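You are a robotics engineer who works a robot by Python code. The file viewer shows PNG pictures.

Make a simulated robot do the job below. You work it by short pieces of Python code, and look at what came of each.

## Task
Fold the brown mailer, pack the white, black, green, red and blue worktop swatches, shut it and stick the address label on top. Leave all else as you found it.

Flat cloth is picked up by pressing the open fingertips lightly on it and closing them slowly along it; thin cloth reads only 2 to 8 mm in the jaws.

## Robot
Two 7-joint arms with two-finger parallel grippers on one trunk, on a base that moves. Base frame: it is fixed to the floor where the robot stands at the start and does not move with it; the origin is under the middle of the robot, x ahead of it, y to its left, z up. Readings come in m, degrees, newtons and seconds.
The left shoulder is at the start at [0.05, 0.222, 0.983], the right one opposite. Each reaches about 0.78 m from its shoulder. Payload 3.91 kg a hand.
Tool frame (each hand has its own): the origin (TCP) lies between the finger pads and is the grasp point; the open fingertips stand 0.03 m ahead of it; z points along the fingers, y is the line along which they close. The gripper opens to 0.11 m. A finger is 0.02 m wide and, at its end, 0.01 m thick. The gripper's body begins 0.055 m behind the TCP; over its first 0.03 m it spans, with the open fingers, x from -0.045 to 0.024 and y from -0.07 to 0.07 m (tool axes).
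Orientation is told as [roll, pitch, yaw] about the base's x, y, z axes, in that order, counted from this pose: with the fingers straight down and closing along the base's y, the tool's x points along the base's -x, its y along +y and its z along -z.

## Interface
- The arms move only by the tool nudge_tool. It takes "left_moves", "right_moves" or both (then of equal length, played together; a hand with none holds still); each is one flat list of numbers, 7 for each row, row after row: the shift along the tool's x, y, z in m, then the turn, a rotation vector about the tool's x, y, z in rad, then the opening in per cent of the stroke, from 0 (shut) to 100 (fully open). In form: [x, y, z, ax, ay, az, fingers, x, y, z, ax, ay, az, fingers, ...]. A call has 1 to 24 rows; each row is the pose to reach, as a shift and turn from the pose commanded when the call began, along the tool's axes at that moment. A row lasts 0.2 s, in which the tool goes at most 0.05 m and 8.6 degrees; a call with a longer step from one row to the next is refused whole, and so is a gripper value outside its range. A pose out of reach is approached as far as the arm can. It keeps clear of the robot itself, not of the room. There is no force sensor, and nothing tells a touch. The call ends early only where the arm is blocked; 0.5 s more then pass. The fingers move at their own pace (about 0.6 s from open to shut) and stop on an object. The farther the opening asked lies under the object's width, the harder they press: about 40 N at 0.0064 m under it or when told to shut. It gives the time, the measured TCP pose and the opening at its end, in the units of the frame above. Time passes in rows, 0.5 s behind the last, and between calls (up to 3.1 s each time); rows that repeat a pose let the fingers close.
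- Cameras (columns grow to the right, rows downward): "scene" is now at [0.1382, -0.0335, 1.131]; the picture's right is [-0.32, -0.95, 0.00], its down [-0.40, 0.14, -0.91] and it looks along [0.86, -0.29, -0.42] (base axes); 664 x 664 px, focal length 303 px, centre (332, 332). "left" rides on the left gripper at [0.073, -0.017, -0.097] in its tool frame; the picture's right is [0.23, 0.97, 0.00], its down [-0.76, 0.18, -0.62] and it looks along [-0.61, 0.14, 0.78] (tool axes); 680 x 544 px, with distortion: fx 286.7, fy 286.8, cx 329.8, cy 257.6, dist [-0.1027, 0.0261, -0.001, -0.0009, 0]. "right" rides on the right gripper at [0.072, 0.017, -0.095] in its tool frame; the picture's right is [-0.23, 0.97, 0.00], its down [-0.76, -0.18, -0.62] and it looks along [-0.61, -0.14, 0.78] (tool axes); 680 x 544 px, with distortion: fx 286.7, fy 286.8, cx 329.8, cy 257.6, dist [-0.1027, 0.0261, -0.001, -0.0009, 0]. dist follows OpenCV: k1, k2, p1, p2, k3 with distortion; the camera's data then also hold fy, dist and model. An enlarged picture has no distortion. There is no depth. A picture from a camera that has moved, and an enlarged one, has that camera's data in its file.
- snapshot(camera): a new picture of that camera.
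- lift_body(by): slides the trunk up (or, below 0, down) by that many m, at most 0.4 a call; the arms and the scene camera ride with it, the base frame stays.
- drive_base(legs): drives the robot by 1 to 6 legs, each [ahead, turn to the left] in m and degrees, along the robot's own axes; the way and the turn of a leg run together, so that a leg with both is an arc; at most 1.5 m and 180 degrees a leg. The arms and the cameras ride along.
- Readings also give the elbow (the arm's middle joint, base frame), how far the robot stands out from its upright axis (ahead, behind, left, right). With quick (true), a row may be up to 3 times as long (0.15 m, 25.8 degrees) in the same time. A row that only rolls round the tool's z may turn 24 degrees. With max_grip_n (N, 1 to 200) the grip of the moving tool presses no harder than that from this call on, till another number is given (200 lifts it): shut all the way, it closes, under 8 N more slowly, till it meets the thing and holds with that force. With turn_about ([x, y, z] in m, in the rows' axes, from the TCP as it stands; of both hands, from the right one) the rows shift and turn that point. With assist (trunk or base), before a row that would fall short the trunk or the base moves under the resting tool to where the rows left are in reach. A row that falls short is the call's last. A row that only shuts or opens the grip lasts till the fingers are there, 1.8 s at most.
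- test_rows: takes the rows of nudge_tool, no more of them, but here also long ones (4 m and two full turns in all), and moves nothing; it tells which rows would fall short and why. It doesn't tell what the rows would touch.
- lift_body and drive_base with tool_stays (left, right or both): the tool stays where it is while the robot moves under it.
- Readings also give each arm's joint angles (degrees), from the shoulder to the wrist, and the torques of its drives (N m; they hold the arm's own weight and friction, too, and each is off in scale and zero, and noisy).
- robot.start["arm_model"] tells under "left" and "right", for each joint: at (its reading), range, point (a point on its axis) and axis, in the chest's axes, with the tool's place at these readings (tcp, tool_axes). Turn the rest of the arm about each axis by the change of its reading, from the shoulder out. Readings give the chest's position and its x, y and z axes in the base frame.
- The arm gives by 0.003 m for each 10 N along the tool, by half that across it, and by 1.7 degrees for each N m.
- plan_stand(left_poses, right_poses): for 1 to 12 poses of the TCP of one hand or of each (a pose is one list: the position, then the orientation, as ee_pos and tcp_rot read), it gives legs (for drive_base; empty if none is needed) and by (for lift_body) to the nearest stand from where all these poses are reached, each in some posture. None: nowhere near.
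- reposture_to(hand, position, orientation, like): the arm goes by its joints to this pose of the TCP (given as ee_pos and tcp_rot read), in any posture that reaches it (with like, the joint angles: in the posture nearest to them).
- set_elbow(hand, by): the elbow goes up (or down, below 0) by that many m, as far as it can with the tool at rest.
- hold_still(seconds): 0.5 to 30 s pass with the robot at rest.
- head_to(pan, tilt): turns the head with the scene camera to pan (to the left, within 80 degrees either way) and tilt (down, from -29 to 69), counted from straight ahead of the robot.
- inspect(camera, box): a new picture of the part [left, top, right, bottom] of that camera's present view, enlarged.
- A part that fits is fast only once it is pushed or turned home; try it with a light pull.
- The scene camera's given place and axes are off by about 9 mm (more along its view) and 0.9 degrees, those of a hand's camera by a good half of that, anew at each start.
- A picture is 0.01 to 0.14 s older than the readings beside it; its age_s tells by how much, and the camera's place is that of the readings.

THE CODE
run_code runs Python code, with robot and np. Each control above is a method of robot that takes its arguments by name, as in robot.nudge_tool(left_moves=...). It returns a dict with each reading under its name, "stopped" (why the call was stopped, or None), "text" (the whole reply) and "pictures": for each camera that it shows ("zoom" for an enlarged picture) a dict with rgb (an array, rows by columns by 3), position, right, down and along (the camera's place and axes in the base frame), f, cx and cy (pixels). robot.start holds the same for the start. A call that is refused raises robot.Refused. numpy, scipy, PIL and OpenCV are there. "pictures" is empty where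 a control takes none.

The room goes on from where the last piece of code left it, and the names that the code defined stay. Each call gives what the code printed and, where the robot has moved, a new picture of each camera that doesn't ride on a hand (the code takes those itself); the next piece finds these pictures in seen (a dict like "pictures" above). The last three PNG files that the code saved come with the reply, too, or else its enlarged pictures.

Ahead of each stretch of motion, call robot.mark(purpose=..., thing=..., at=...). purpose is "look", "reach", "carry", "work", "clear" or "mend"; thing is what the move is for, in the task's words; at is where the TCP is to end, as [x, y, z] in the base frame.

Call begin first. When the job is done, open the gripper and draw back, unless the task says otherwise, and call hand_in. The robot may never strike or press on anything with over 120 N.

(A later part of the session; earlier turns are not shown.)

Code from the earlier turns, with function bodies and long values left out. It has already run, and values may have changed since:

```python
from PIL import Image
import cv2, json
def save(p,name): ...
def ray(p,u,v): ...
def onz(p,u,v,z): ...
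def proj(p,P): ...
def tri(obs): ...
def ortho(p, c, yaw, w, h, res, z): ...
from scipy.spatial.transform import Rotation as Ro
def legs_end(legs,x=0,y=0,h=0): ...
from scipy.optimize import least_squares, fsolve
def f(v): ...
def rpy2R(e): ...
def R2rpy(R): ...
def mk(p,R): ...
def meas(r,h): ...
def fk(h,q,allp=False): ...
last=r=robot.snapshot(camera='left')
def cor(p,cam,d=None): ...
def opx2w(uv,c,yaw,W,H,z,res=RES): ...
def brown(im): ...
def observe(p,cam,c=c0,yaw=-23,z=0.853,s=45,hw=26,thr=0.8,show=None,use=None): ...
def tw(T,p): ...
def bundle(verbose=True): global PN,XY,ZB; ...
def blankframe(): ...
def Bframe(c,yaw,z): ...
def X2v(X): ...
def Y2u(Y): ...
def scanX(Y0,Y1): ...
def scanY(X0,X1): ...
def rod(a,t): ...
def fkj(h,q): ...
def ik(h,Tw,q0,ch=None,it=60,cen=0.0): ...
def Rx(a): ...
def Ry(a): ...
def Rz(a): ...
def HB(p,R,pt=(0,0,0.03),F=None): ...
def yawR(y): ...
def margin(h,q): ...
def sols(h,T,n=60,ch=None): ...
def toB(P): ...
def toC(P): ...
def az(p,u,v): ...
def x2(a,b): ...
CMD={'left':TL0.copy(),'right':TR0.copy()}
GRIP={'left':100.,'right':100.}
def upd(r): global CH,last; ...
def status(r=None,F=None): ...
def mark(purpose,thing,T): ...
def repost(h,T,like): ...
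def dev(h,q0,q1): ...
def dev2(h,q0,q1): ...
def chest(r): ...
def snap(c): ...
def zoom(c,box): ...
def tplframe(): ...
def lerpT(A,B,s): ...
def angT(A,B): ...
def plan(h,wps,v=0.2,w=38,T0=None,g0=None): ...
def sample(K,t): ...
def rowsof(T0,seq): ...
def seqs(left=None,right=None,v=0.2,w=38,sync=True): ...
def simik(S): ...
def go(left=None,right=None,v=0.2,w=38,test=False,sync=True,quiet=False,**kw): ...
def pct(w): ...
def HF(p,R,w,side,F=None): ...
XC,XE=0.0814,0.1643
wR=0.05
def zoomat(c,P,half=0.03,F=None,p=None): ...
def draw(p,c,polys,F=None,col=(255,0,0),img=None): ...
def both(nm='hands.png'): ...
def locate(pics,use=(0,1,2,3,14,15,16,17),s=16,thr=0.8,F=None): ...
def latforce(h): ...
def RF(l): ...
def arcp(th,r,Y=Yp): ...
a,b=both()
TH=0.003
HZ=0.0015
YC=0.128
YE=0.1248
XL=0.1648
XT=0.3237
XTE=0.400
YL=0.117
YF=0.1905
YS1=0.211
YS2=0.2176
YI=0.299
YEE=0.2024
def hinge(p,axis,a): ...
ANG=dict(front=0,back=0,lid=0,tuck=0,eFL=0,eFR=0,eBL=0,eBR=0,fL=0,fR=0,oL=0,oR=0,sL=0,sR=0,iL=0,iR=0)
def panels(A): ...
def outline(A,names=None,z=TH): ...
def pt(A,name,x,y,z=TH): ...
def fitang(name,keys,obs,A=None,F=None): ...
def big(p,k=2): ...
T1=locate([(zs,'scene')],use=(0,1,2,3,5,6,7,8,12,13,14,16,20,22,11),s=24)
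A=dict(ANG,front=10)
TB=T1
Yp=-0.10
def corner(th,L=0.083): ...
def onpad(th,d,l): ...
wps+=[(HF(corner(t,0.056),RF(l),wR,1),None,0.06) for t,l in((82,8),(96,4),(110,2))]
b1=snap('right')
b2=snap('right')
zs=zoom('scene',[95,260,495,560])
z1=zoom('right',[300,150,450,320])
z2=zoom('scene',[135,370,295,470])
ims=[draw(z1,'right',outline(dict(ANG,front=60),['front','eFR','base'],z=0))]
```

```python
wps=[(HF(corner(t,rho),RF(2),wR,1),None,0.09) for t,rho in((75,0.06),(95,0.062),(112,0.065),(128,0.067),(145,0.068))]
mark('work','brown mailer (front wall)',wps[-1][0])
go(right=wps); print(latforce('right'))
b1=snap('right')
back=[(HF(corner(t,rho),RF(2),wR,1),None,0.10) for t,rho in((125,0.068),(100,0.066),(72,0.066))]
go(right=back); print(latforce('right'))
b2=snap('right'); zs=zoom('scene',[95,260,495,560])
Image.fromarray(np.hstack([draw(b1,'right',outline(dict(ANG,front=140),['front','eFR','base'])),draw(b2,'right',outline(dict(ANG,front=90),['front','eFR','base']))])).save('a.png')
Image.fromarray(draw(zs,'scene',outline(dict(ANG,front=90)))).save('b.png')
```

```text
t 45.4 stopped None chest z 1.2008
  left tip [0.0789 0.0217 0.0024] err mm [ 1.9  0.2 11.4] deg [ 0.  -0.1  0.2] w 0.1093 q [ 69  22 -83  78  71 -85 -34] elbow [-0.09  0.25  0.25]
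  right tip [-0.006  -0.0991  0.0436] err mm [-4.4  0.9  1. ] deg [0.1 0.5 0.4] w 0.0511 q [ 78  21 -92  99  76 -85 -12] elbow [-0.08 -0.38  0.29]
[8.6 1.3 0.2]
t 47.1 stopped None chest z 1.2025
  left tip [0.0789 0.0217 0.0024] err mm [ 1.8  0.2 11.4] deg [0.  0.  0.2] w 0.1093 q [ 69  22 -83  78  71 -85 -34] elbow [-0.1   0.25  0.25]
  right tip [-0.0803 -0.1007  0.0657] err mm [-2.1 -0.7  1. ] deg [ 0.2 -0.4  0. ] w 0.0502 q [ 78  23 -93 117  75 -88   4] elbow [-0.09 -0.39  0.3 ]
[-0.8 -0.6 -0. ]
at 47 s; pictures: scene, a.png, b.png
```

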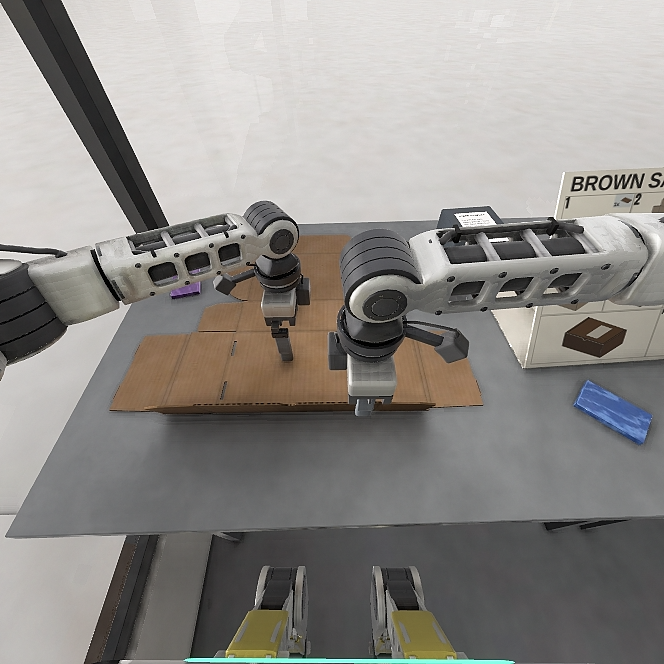

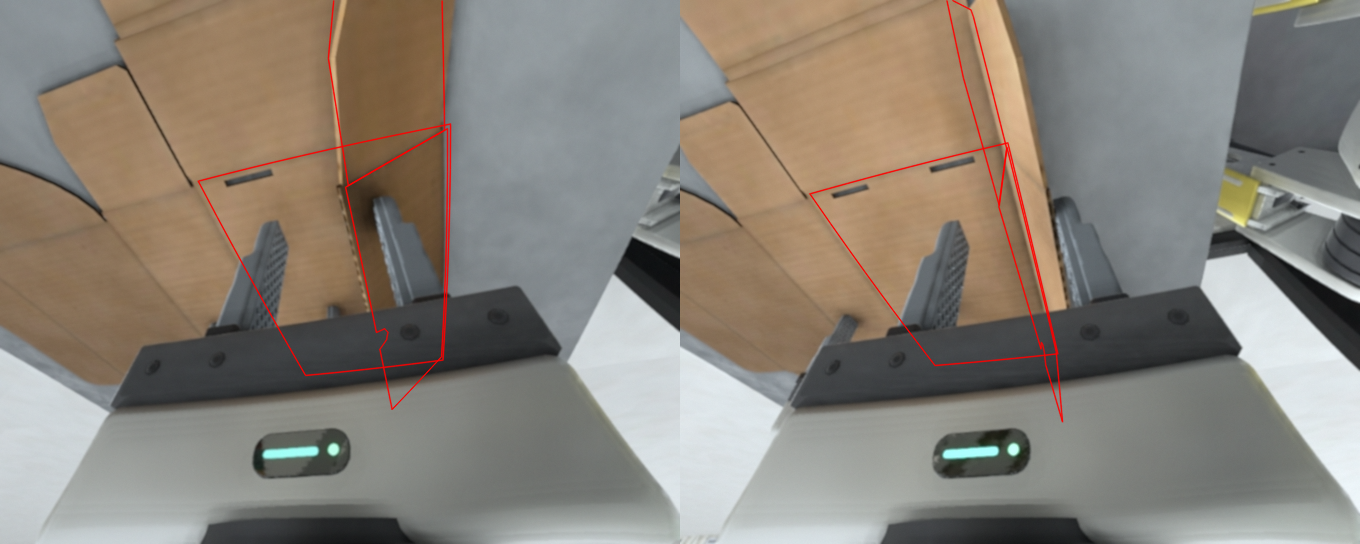

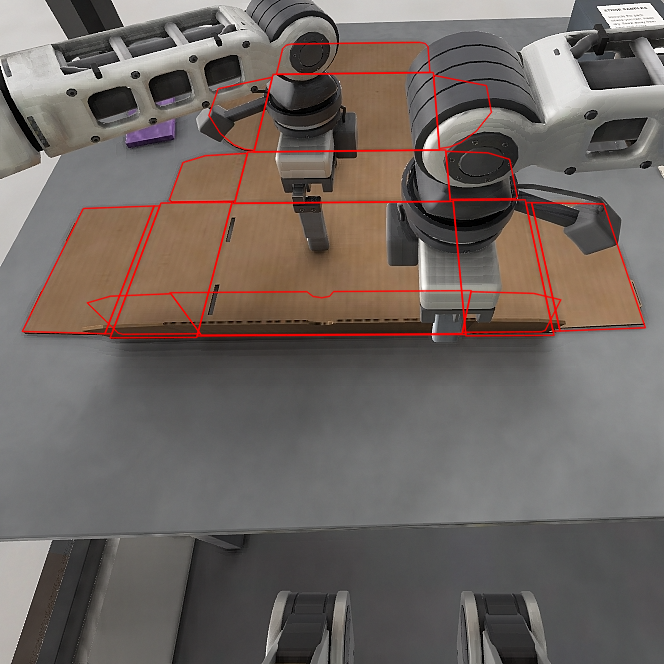

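```python
wps=[(HF([-0.135,Yp,0.06],RF(2),wR,1),None,0.08),(HF([-0.165,Yp,0.065],RF(2),wR,1),None,0.08)]
mark('clear','brown mailer (front wall)',wps[-1][0])
go(right=wps); print(latforce('right'))
b2=snap('right'); z2=zoom('scene',[135,370,295,470])
ol=sum([outline(dict(ANG,front=a),['front'],z=0.003) for a in(30,45,60,75)],[])
Image.fromarray(draw(big(b2),'right',ol)).save('a.png'); Image.fromarray(draw(z2,'scene',ol)).save('b.png')
```

```text
t 48.3 stopped None chest z 1.2026
  left tip [0.0789 0.0217 0.0024] err mm [ 1.8  0.2 11.4] deg [0.  0.  0.2] w 0.1093 q [ 69  22 -83  78  71 -85 -34] elbow [-0.1   0.25  0.25]
  right tip [-0.141  -0.1002  0.0657] err mm [-0.9 -0.2 -0.2] deg [ 0.1 -0.3  0.1] w 0.0502 q [ 77  22 -94 128  73 -91  16] elbow [-0.09 -0.38  0.29]
[-1.1 -0.9 -0. ]
at 48 s; pictures: scene, a.png, b.png
```

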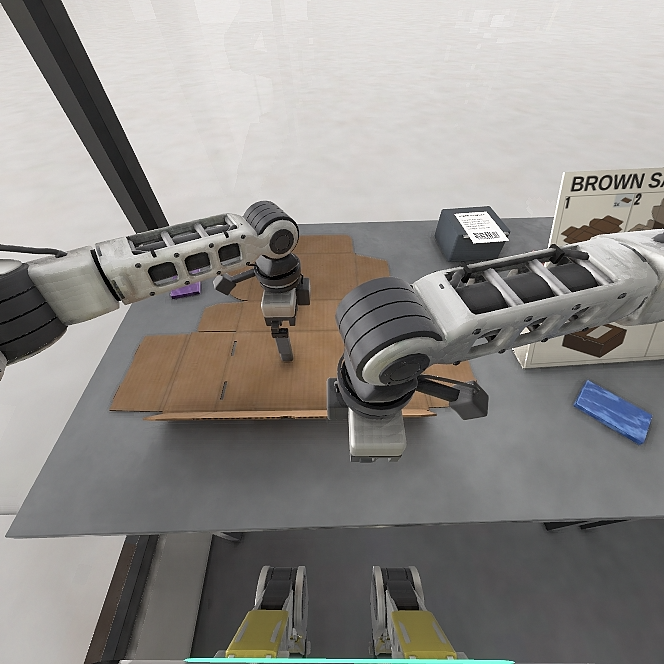

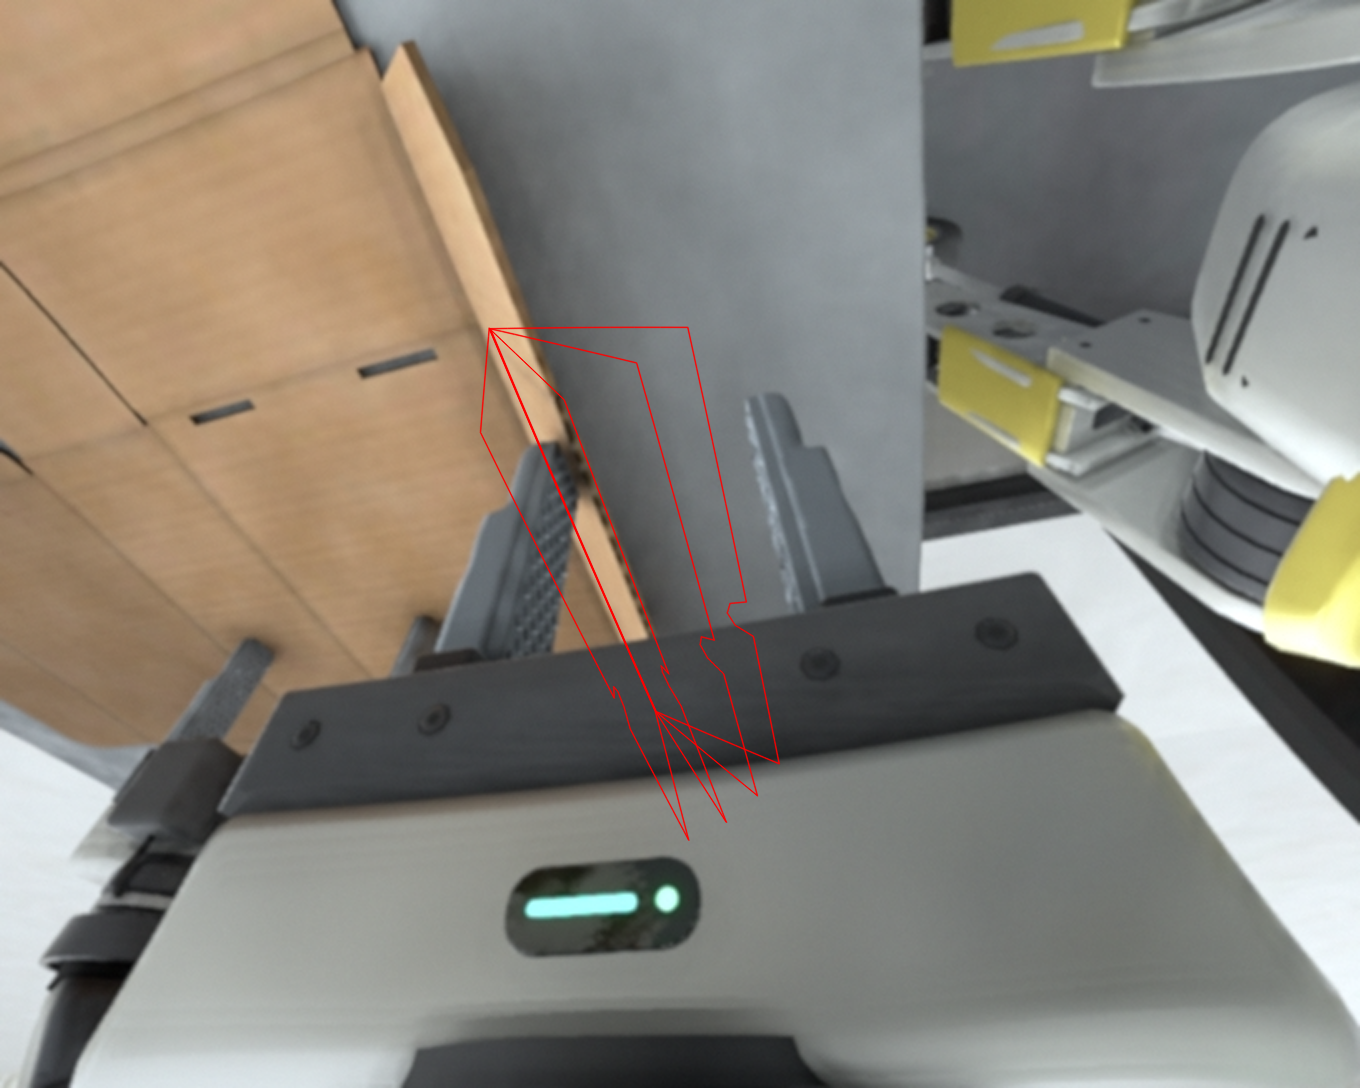

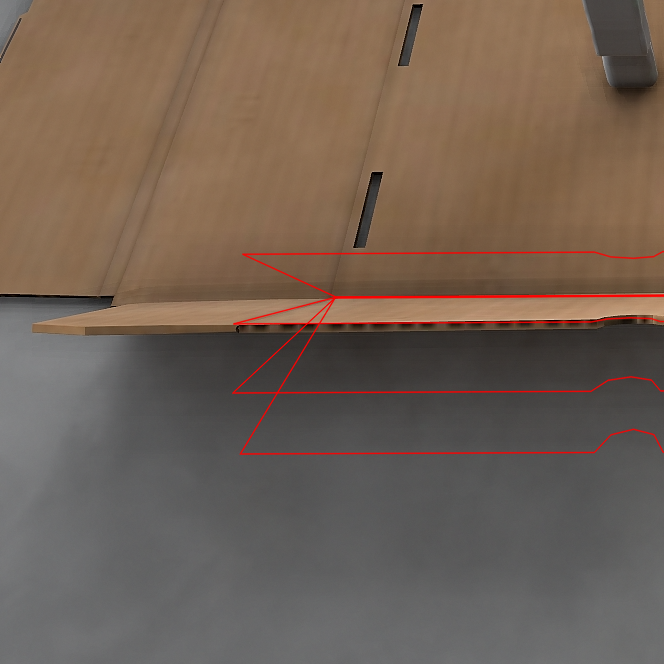

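```python
wps=[(HF([-0.150,Yp,0.075],RF(2),wR,1),pct(0.07),0.08),(HF([-0.145,Yp,0.10],RF(2),wR,1),None,0.08)]
mark('clear','brown mailer (front wall)',wps[-1][0])
go(right=wps); print(latforce('right'))
b2=snap('right'); z2=zoom('scene',[135,370,295,470])
ol=sum([outline(dict(ANG,front=a),['front'],z=0.003) for a in(60,70,80)],[])
Image.fromarray(draw(big(b2),'right',ol)).save('a.png'); Image.fromarray(draw(z2,'scene',ol)).save('b.png')
```

```text
t 49.4 stopped None chest z 1.2016
  left tip [0.0789 0.0217 0.0024] err mm [ 1.8  0.2 11.4] deg [0.  0.  0.2] w 0.1093 q [ 69  22 -83  78  71 -85 -34] elbow [-0.09  0.25  0.25]
  right tip [-0.1212 -0.1011  0.1022] err mm [-1.1 -1.1  1.3] deg [ 0.1 -0.3  0.1] w 0.0701 q [ 82  22 -90 126  80 -92  13] elbow [-0.08 -0.38  0.32]
[-0.8 -1.  -0. ]
at 49 s; pictures: scene, a.png, b.png
```

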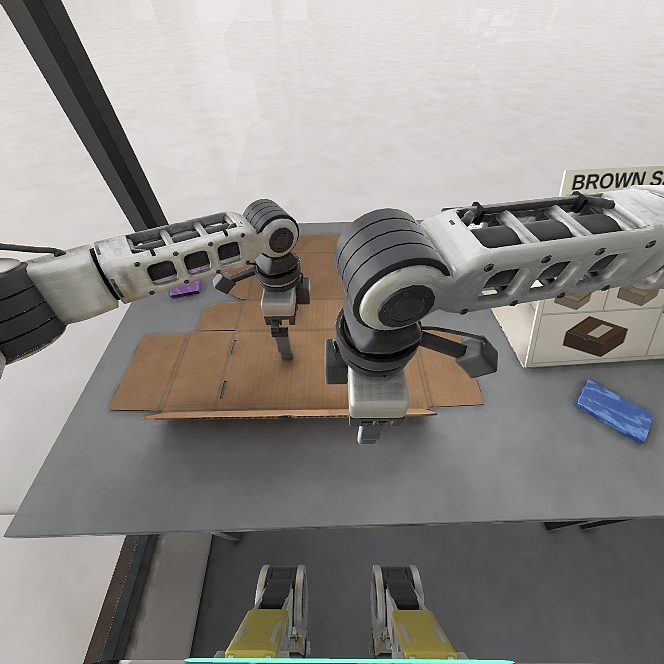

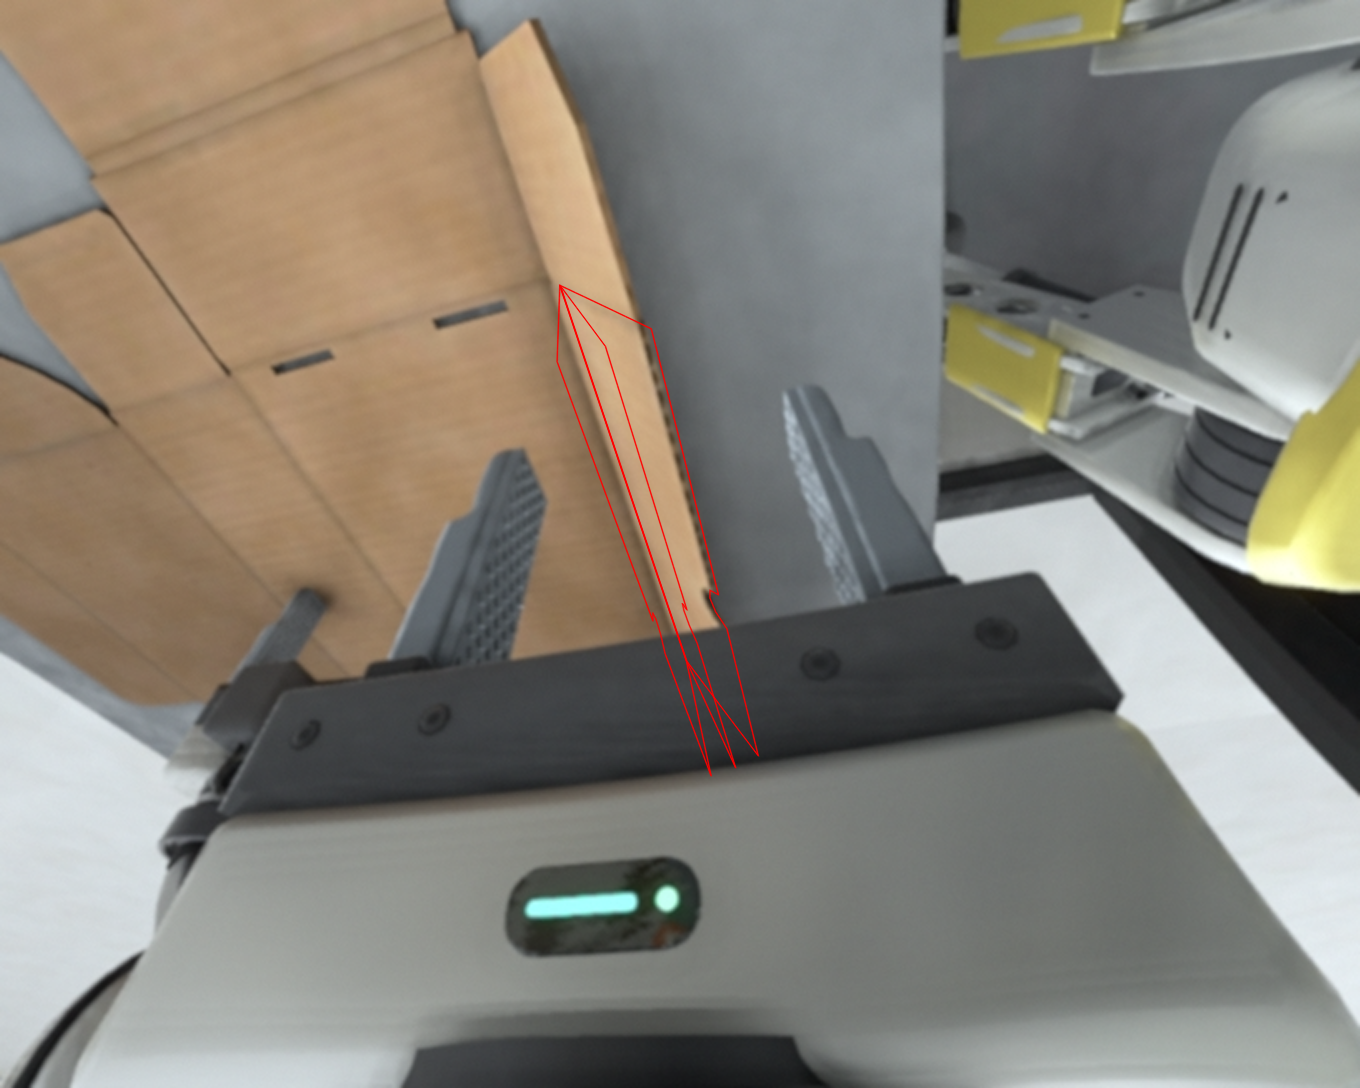

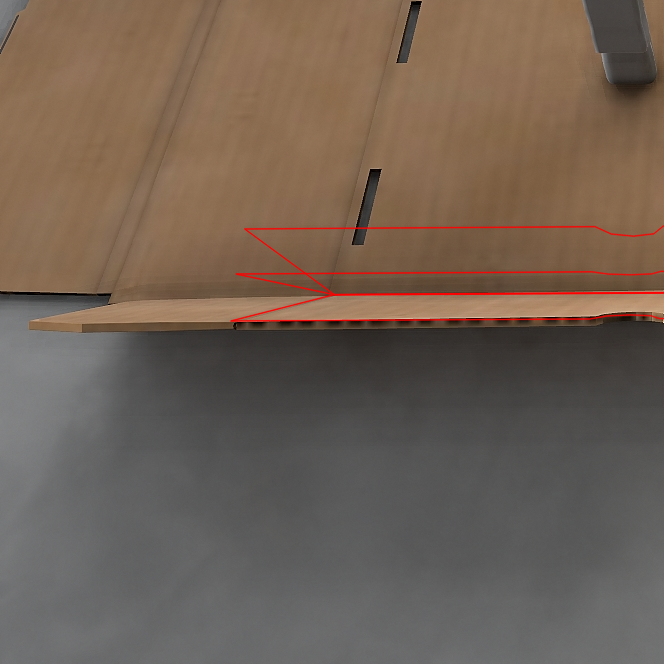

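```python
ANG['front']=60
def outer(th,rho,Y=-0.10):
    t=np.radians(th); return np.array([-XC-rho*np.cos(t)-0.003*np.sin(t),Y,0.003+rho*np.sin(t)-0.003*np.cos(t)])
wR=0.07
wps=[(HF([-0.135,Yp,0.068],RF(2),wR,1),None,0.10)]+[(HF(outer(t,0.068),RF(2),wR,1),None,0.10) for t in(70,90,110,125,138)]
mark('work','brown mailer (front wall)',HF(outer(170,0.068),RF(2),wR,1))
ims=[]
for th,w_ in((138,wps),(152,None),(165,None)):
    w_=w_ or [(HF(outer(th,0.068),RF(2),wR,1),None,0.05)]
    go(right=w_); F=latforce('right'); print(th,F,last['right_joint torques'])
    b1=snap('right'); ims.append(draw(b1,'right',outline(dict(ANG,front=th),['front','eFR'],z=0.0015)))
    er=TB[:3,:3].T@(meas(last,'right')[:3,3]-CMD['right'][:3,3])
    if np.linalg.norm(er)>0.0065: break
Image.fromarray(np.hstack([i[:,200:560] for i in ims])).save('a.png')
```

```text
t 51.4 stopped None chest z 1.2017
  left tip [0.0789 0.0217 0.0024] err mm [ 1.8  0.2 11.4] deg [0.  0.  0.2] w 0.1093 q [ 69  22 -83  78  71 -85 -34] elbow [-0.09  0.25  0.25]
  right tip [ 0.0021 -0.1018  0.0531] err mm [-0.  -1.8  1.1] deg [0.1 0.  0. ] w 0.0708 q [ 79  21 -92  98  77 -86 -12] elbow [-0.08 -0.38  0.29]
138 [2.4 1.1 0.1] [12.11, 0.91, 5.4, 0.24, -0.46, 0.35, 0.09]
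t 52.3 stopped None chest z 1.2011
  left tip [0.0789 0.0217 0.0024] err mm [ 1.9  0.2 11.4] deg [ 0.  -0.1  0.2] w 0.1093 q [ 69  22 -83  78  71 -85 -34] elbow [-0.09  0.25  0.25]
  right tip [ 0.0093 -0.1003  0.0451] err mm [-2.9 -0.3  6.3] deg [0.2 0.7 0.2] w 0.0709 q [ 78  20 -92  95  77 -85 -14] elbow [-0.08 -0.37  0.29]
152 [6.2 1.4 0.2] [9.62, 0.75, 3.03, -1.49, -1.24, 0.63, 0.05]
at 53 s; pictures: scene, a.png
```

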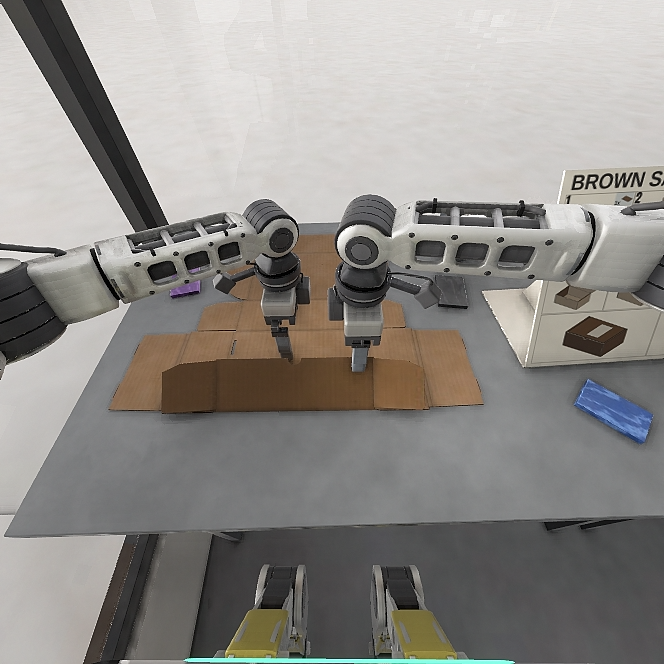

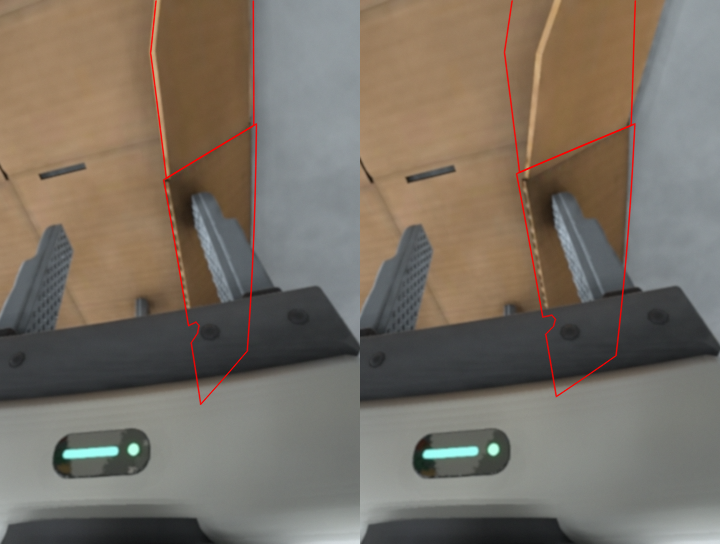

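```python
wps=[(HF(outer(t,rho),RF(2),wR,1),None,0.10) for t,rho in((130,0.069),(105,0.07),(80,0.072))]+[(HF([-0.130,Yp,0.068],RF(2),wR,1),None,0.10)]
mark('clear','brown mailer (front wall)',wps[-1][0])
go(right=wps); print(latforce('right'))
b2=snap('right'); z2=zoom('scene',[135,350,295,450])
ol=sum([outline(dict(ANG,front=a),['front'],z=0.003) for a in(60,70,80)],[])
Image.fromarray(draw(big(b2),'right',ol)).save('a.png'); Image.fromarray(draw(z2,'scene',ol)).save('b.png')
```

```text
t 54.9 stopped None chest z 1.2018
  left tip [0.0789 0.0217 0.0024] err mm [ 1.8  0.2 11.4] deg [0.  0.  0.2] w 0.1093 q [ 69  22 -83  78  71 -85 -34] elbow [-0.09  0.24  0.26]
  right tip [-0.0964 -0.1001  0.0699] err mm [-1.4 -0.1  0.7] deg [ 0.2 -0.2  0. ] w 0.0697 q [ 79  23 -92 120  76 -90   7] elbow [-0.09 -0.39  0.3 ]
[-0.9 -0.2 -0. ]
at 55 s; pictures: scene, a.png, b.png
```

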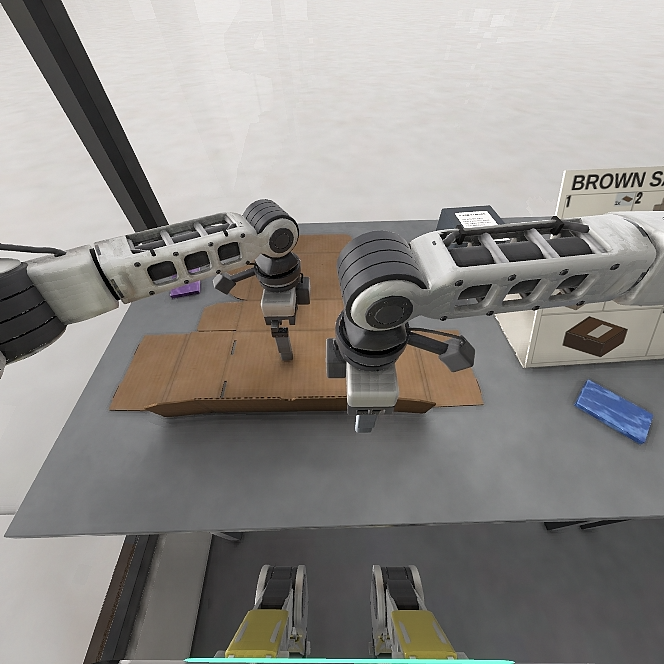

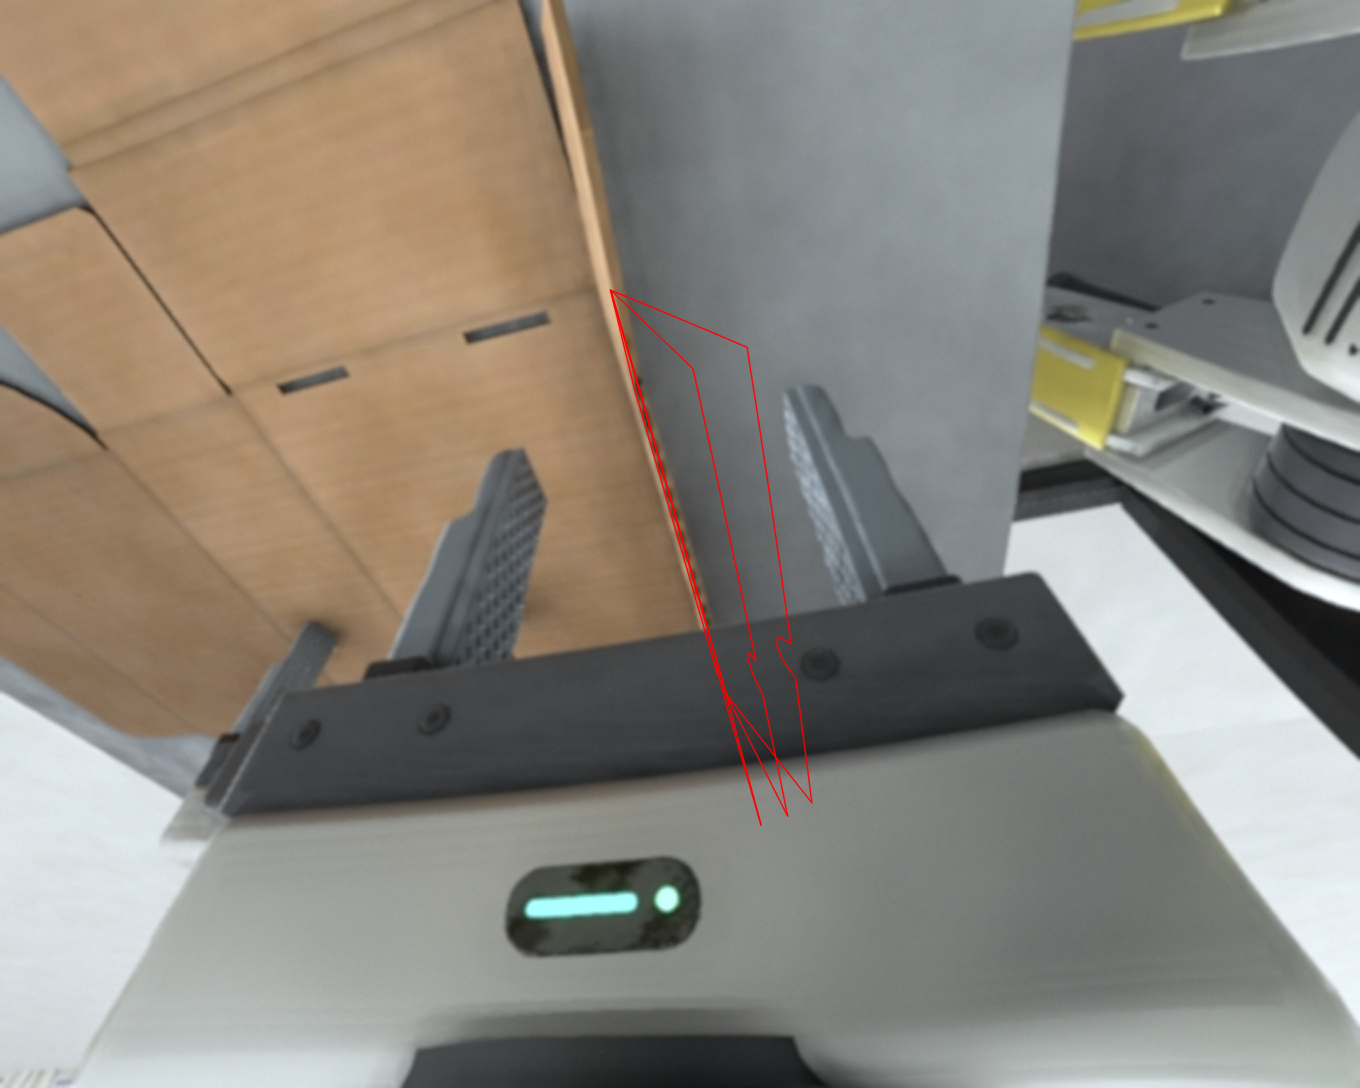

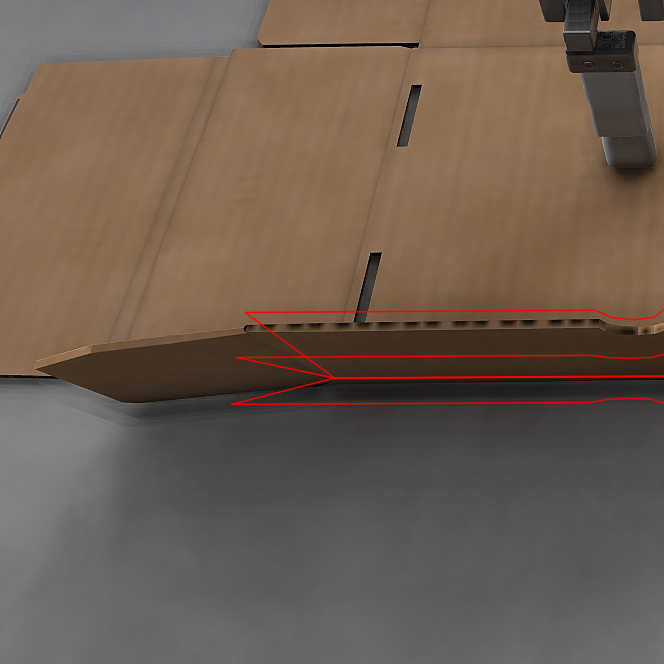

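```python
ANG.update(front=78,eFL=-15,eFR=-15)
def earpose(ph,s,ztip=0.018,rho=0.055,near=None):
    "front ear on side s (+1 left); the far finger pushes it to angle ph"
    t=np.radians(ph); H=np.array([-XC,s*YE]); e=np.array([np.sin(t),s*np.cos(t)]); n=np.array([np.cos(t),-s*np.sin(t)])
    c=H+e*rho-n*(0.0015+0.0075*abs(np.cos(t))+0.01*abs(np.sin(t))); xp=c[0]-0.0075
    if near is None: near=np.interp(ph,[-45,0,45,90,110,140,180],[-0.165,-0.130,-0.110,-0.105,-0.102,-0.086,-0.0835])
    w=max(xp-near,0.004)
    return HB([(xp+near)/2,c[1],ztip],yawR(-90*s)),pct(w)
for ph in(-45,0,45,90,120,150,175): T,g=earpose(ph,-1); print(ph,toB(T[:3,3])[0],g*1.1)
T0_,g0_=earpose(-48,-1,rho=0.07)
up=lambda T,dz: mk(T[:3,3]+[0,0,dz],T[:3,:3])
wps=[(HB([-0.115,-0.115,0.10],yawR(90)),pct(0.05),0.12),(up(T0_,0.08),g0_,0.15),(T0_,g0_,0.12)]
wps+=[(*earpose(ph,-1),0.08) for ph in(-20,0,20,45,70,90,110,130,150,165,176)]
go(right=wps,test=True)
```

```text
-45 [-0.1513 -0.1539  0.048 ] 27.398466862960078
0 [-0.1139 -0.1798  0.048 ] 32.10000000000002
45 [-0.0849 -0.1735  0.048 ] 50.180212793480294
90 [-0.0695 -0.1363  0.048 ] 71.10000000000001
120 [-0.0655 -0.1093  0.048 ] 62.35319089373298
150 [-0.0678 -0.0837  0.048 ] 35.22916512459884
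175 [-0.0791 -0.0709  0.048 ] 9.511627860389241
rows 19
 ik right worst 0.0000 margin 6 [ 74.  17. -96. 108.  72. -85.   2.]
every row is in reach
at 55 s; pictures: scene
```

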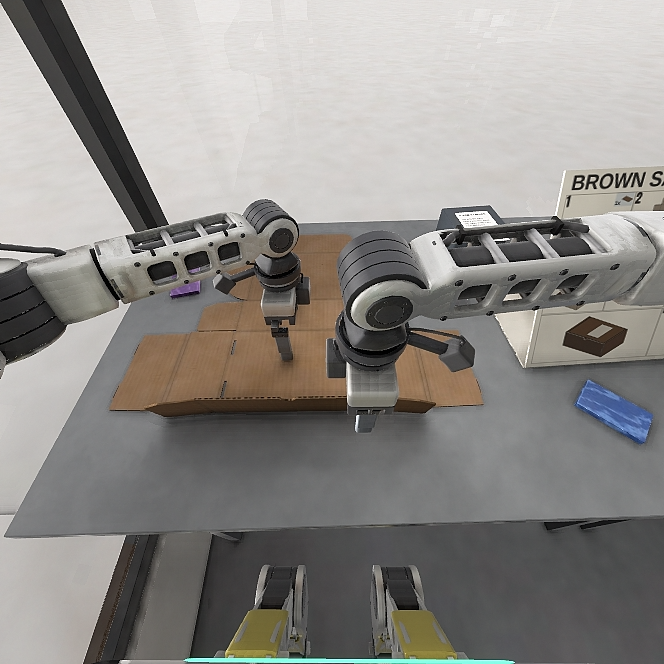

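```python
mark('reach','brown mailer (front right ear)',T0_)
robot.mark(purpose='work',thing='brown mailer (front right ear)',at=[round(float(x),3) for x in wps[-1][0][:3,3]])
go(right=wps,max_grip_n=9); print(latforce('right'))
b1=snap('right'); z1=zoom('scene',[280,320,440,460])
Image.fromarray(big(b1)['rgb']).save('a.png'); save(z1,'b.png')
```

```text
STOPPED time_s: 58.2
left_ee_pos: [0.8837, 0.0308, 0.8835]
left_tcp_rot: [-0.1, 0.2, -112.0]
left_grip_width: 0.11
left_joint angles: [69.3, 22.0, -82.8, 77.4, 71.4, -85.3, -34.8]
left_joint torques: [13.17, 0.23, 4.74, 1.61, -0.02, -0.05, 0.04]
left_elbow: [0.8023, 0.3042, 1.1066]
right_ee_pos: [0.6604, -0.0839, 0.8983]
right_tcp_rot: [0.2, 0.7, 66.5]
right_grip_width: 0.0702
right_joint angles: [75.0, 35.5, -97.2, 119.3, 71.6, -83.1, -3.2]
right_joint torques: [10.54, 0.1, 5.17, 0.99, 0.21, -0.04, -0.01]
right_elbow: [0.5172, -0.3268, 1.1373]
right joints allow a turn about the tool's z of: [190.0, -170.0]
trunk travel left (down, up): [-0.444, 0.038]
robot x, y, heading: [0.3874, 0.1373, -22.4]
stands out: [0.566, 0.293, 0.381, 0.44]
chest position: [0.3894, 0.1335, 1.2009]
chest axes: [[0.9253, -0.3793, 0.0004], [0.3793, 0.9253, 0.0007], [-0.0006, -0.0005, 1.0]]
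head pan, tilt: [0.0, 52.0]
stopped in row 15 (left hand): the arm was blocked; the commanded pose is now the measured one
t 58.2 stopped stopped in row 15 (left hand): the arm was blocked; the commanded pose is now the measured one chest z 1.2009
  left tip [0.0843 0.0222 0.0037] err mm [ 7.2  0.8 12.7] deg [0.2 0.1 0.2] w 0.11 q [ 69  22 -83  77  71 -85 -35] elbow [-0.09  0.24  0.26]
  right tip [-0.0794 -0.1686  0.0185] err mm [  0.2 -98.    0.5] deg [-0.7  0.2 -1.4] w 0.0702 q [ 75  36 -97 119  72 -83  -3] elbow [-0.12 -0.45  0.29]
[-1.  -0.1  0. ]
at 58 s; pictures: scene, a.png, b.png
```

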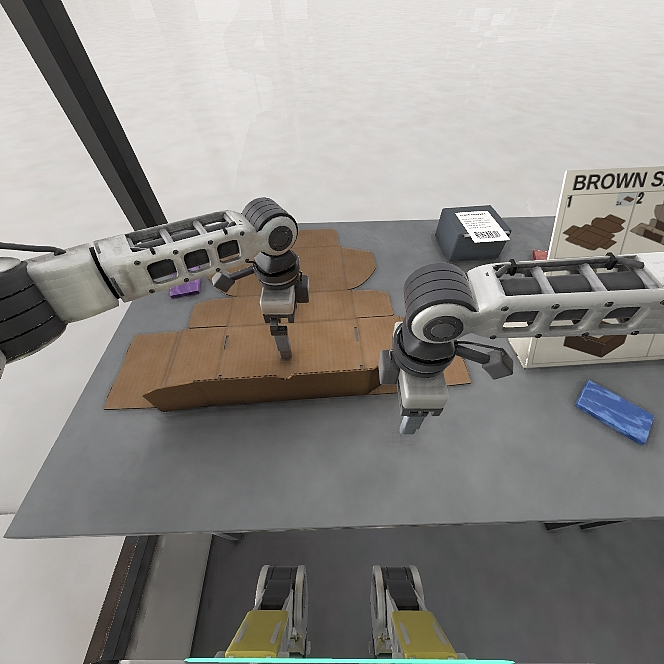

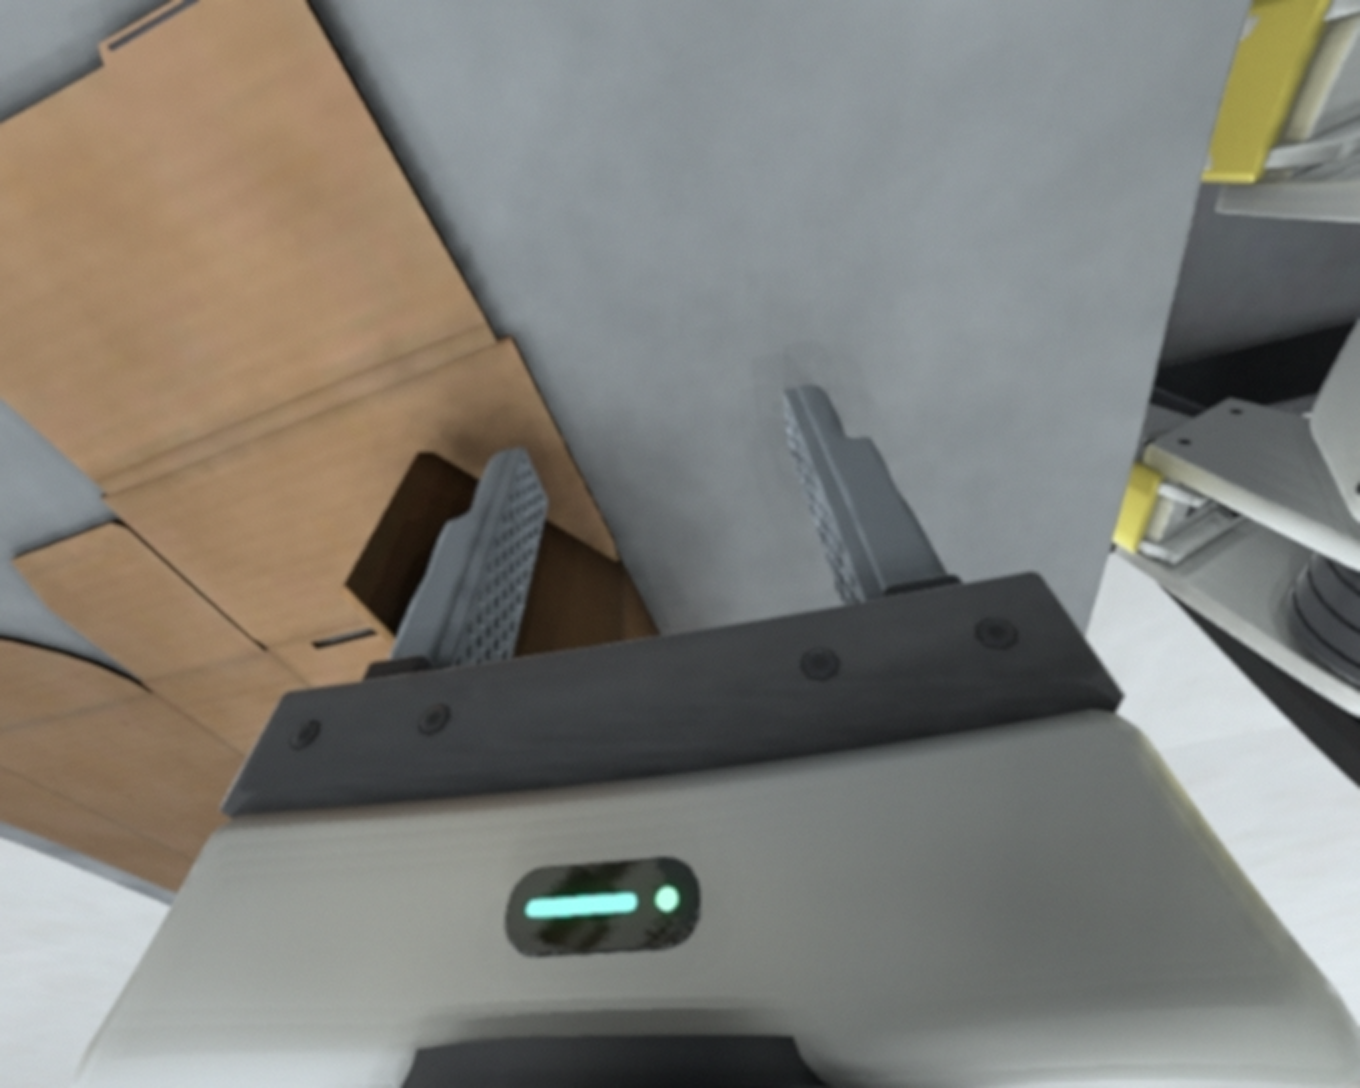

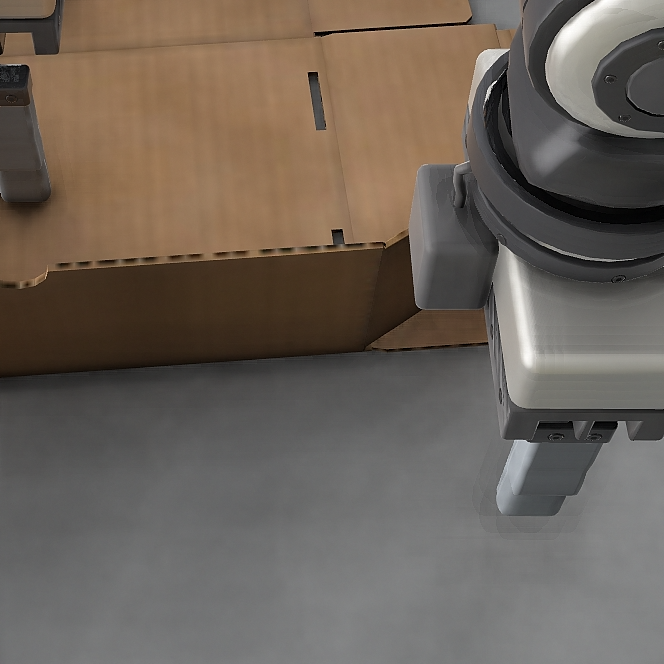

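```python
for h in CMD: CMD[h]=meas(last,h)
GRIP['right']=pct(0.0702)
zs=zoom('scene',[95,160,495,560])
G=TB@mk([0.008,0,0],Rz(3))
G=locate([(zs,'scene')],use=(0,1,2,5,6,9,11,12,13,14,16,19,20,21),s=30,thr=0.75,F=G)
A=dict(ANG,front=92,eFR=50)
a=snap('left')
Image.fromarray(draw(big(zs),'scene',outline(A),F=G)).save('a.png'); Image.fromarray(draw(big(b1),'right',outline(A),F=G)).save('b.png')
```

```text
scene 0 [12.2 13.2]; scene 2 [16.7 13.6]; scene 9 [11.4 15.6]; scene 11 [18.  15.4]; scene 12 [17.6 18.2]; scene 13 [17.3 17.2]; scene 14 [11.4 13.6]; scene 20 [10.4 14.4]; 
shift mm [14.3 12.7] turn 1.04
at 58 s; pictures: a.png, b.png
```

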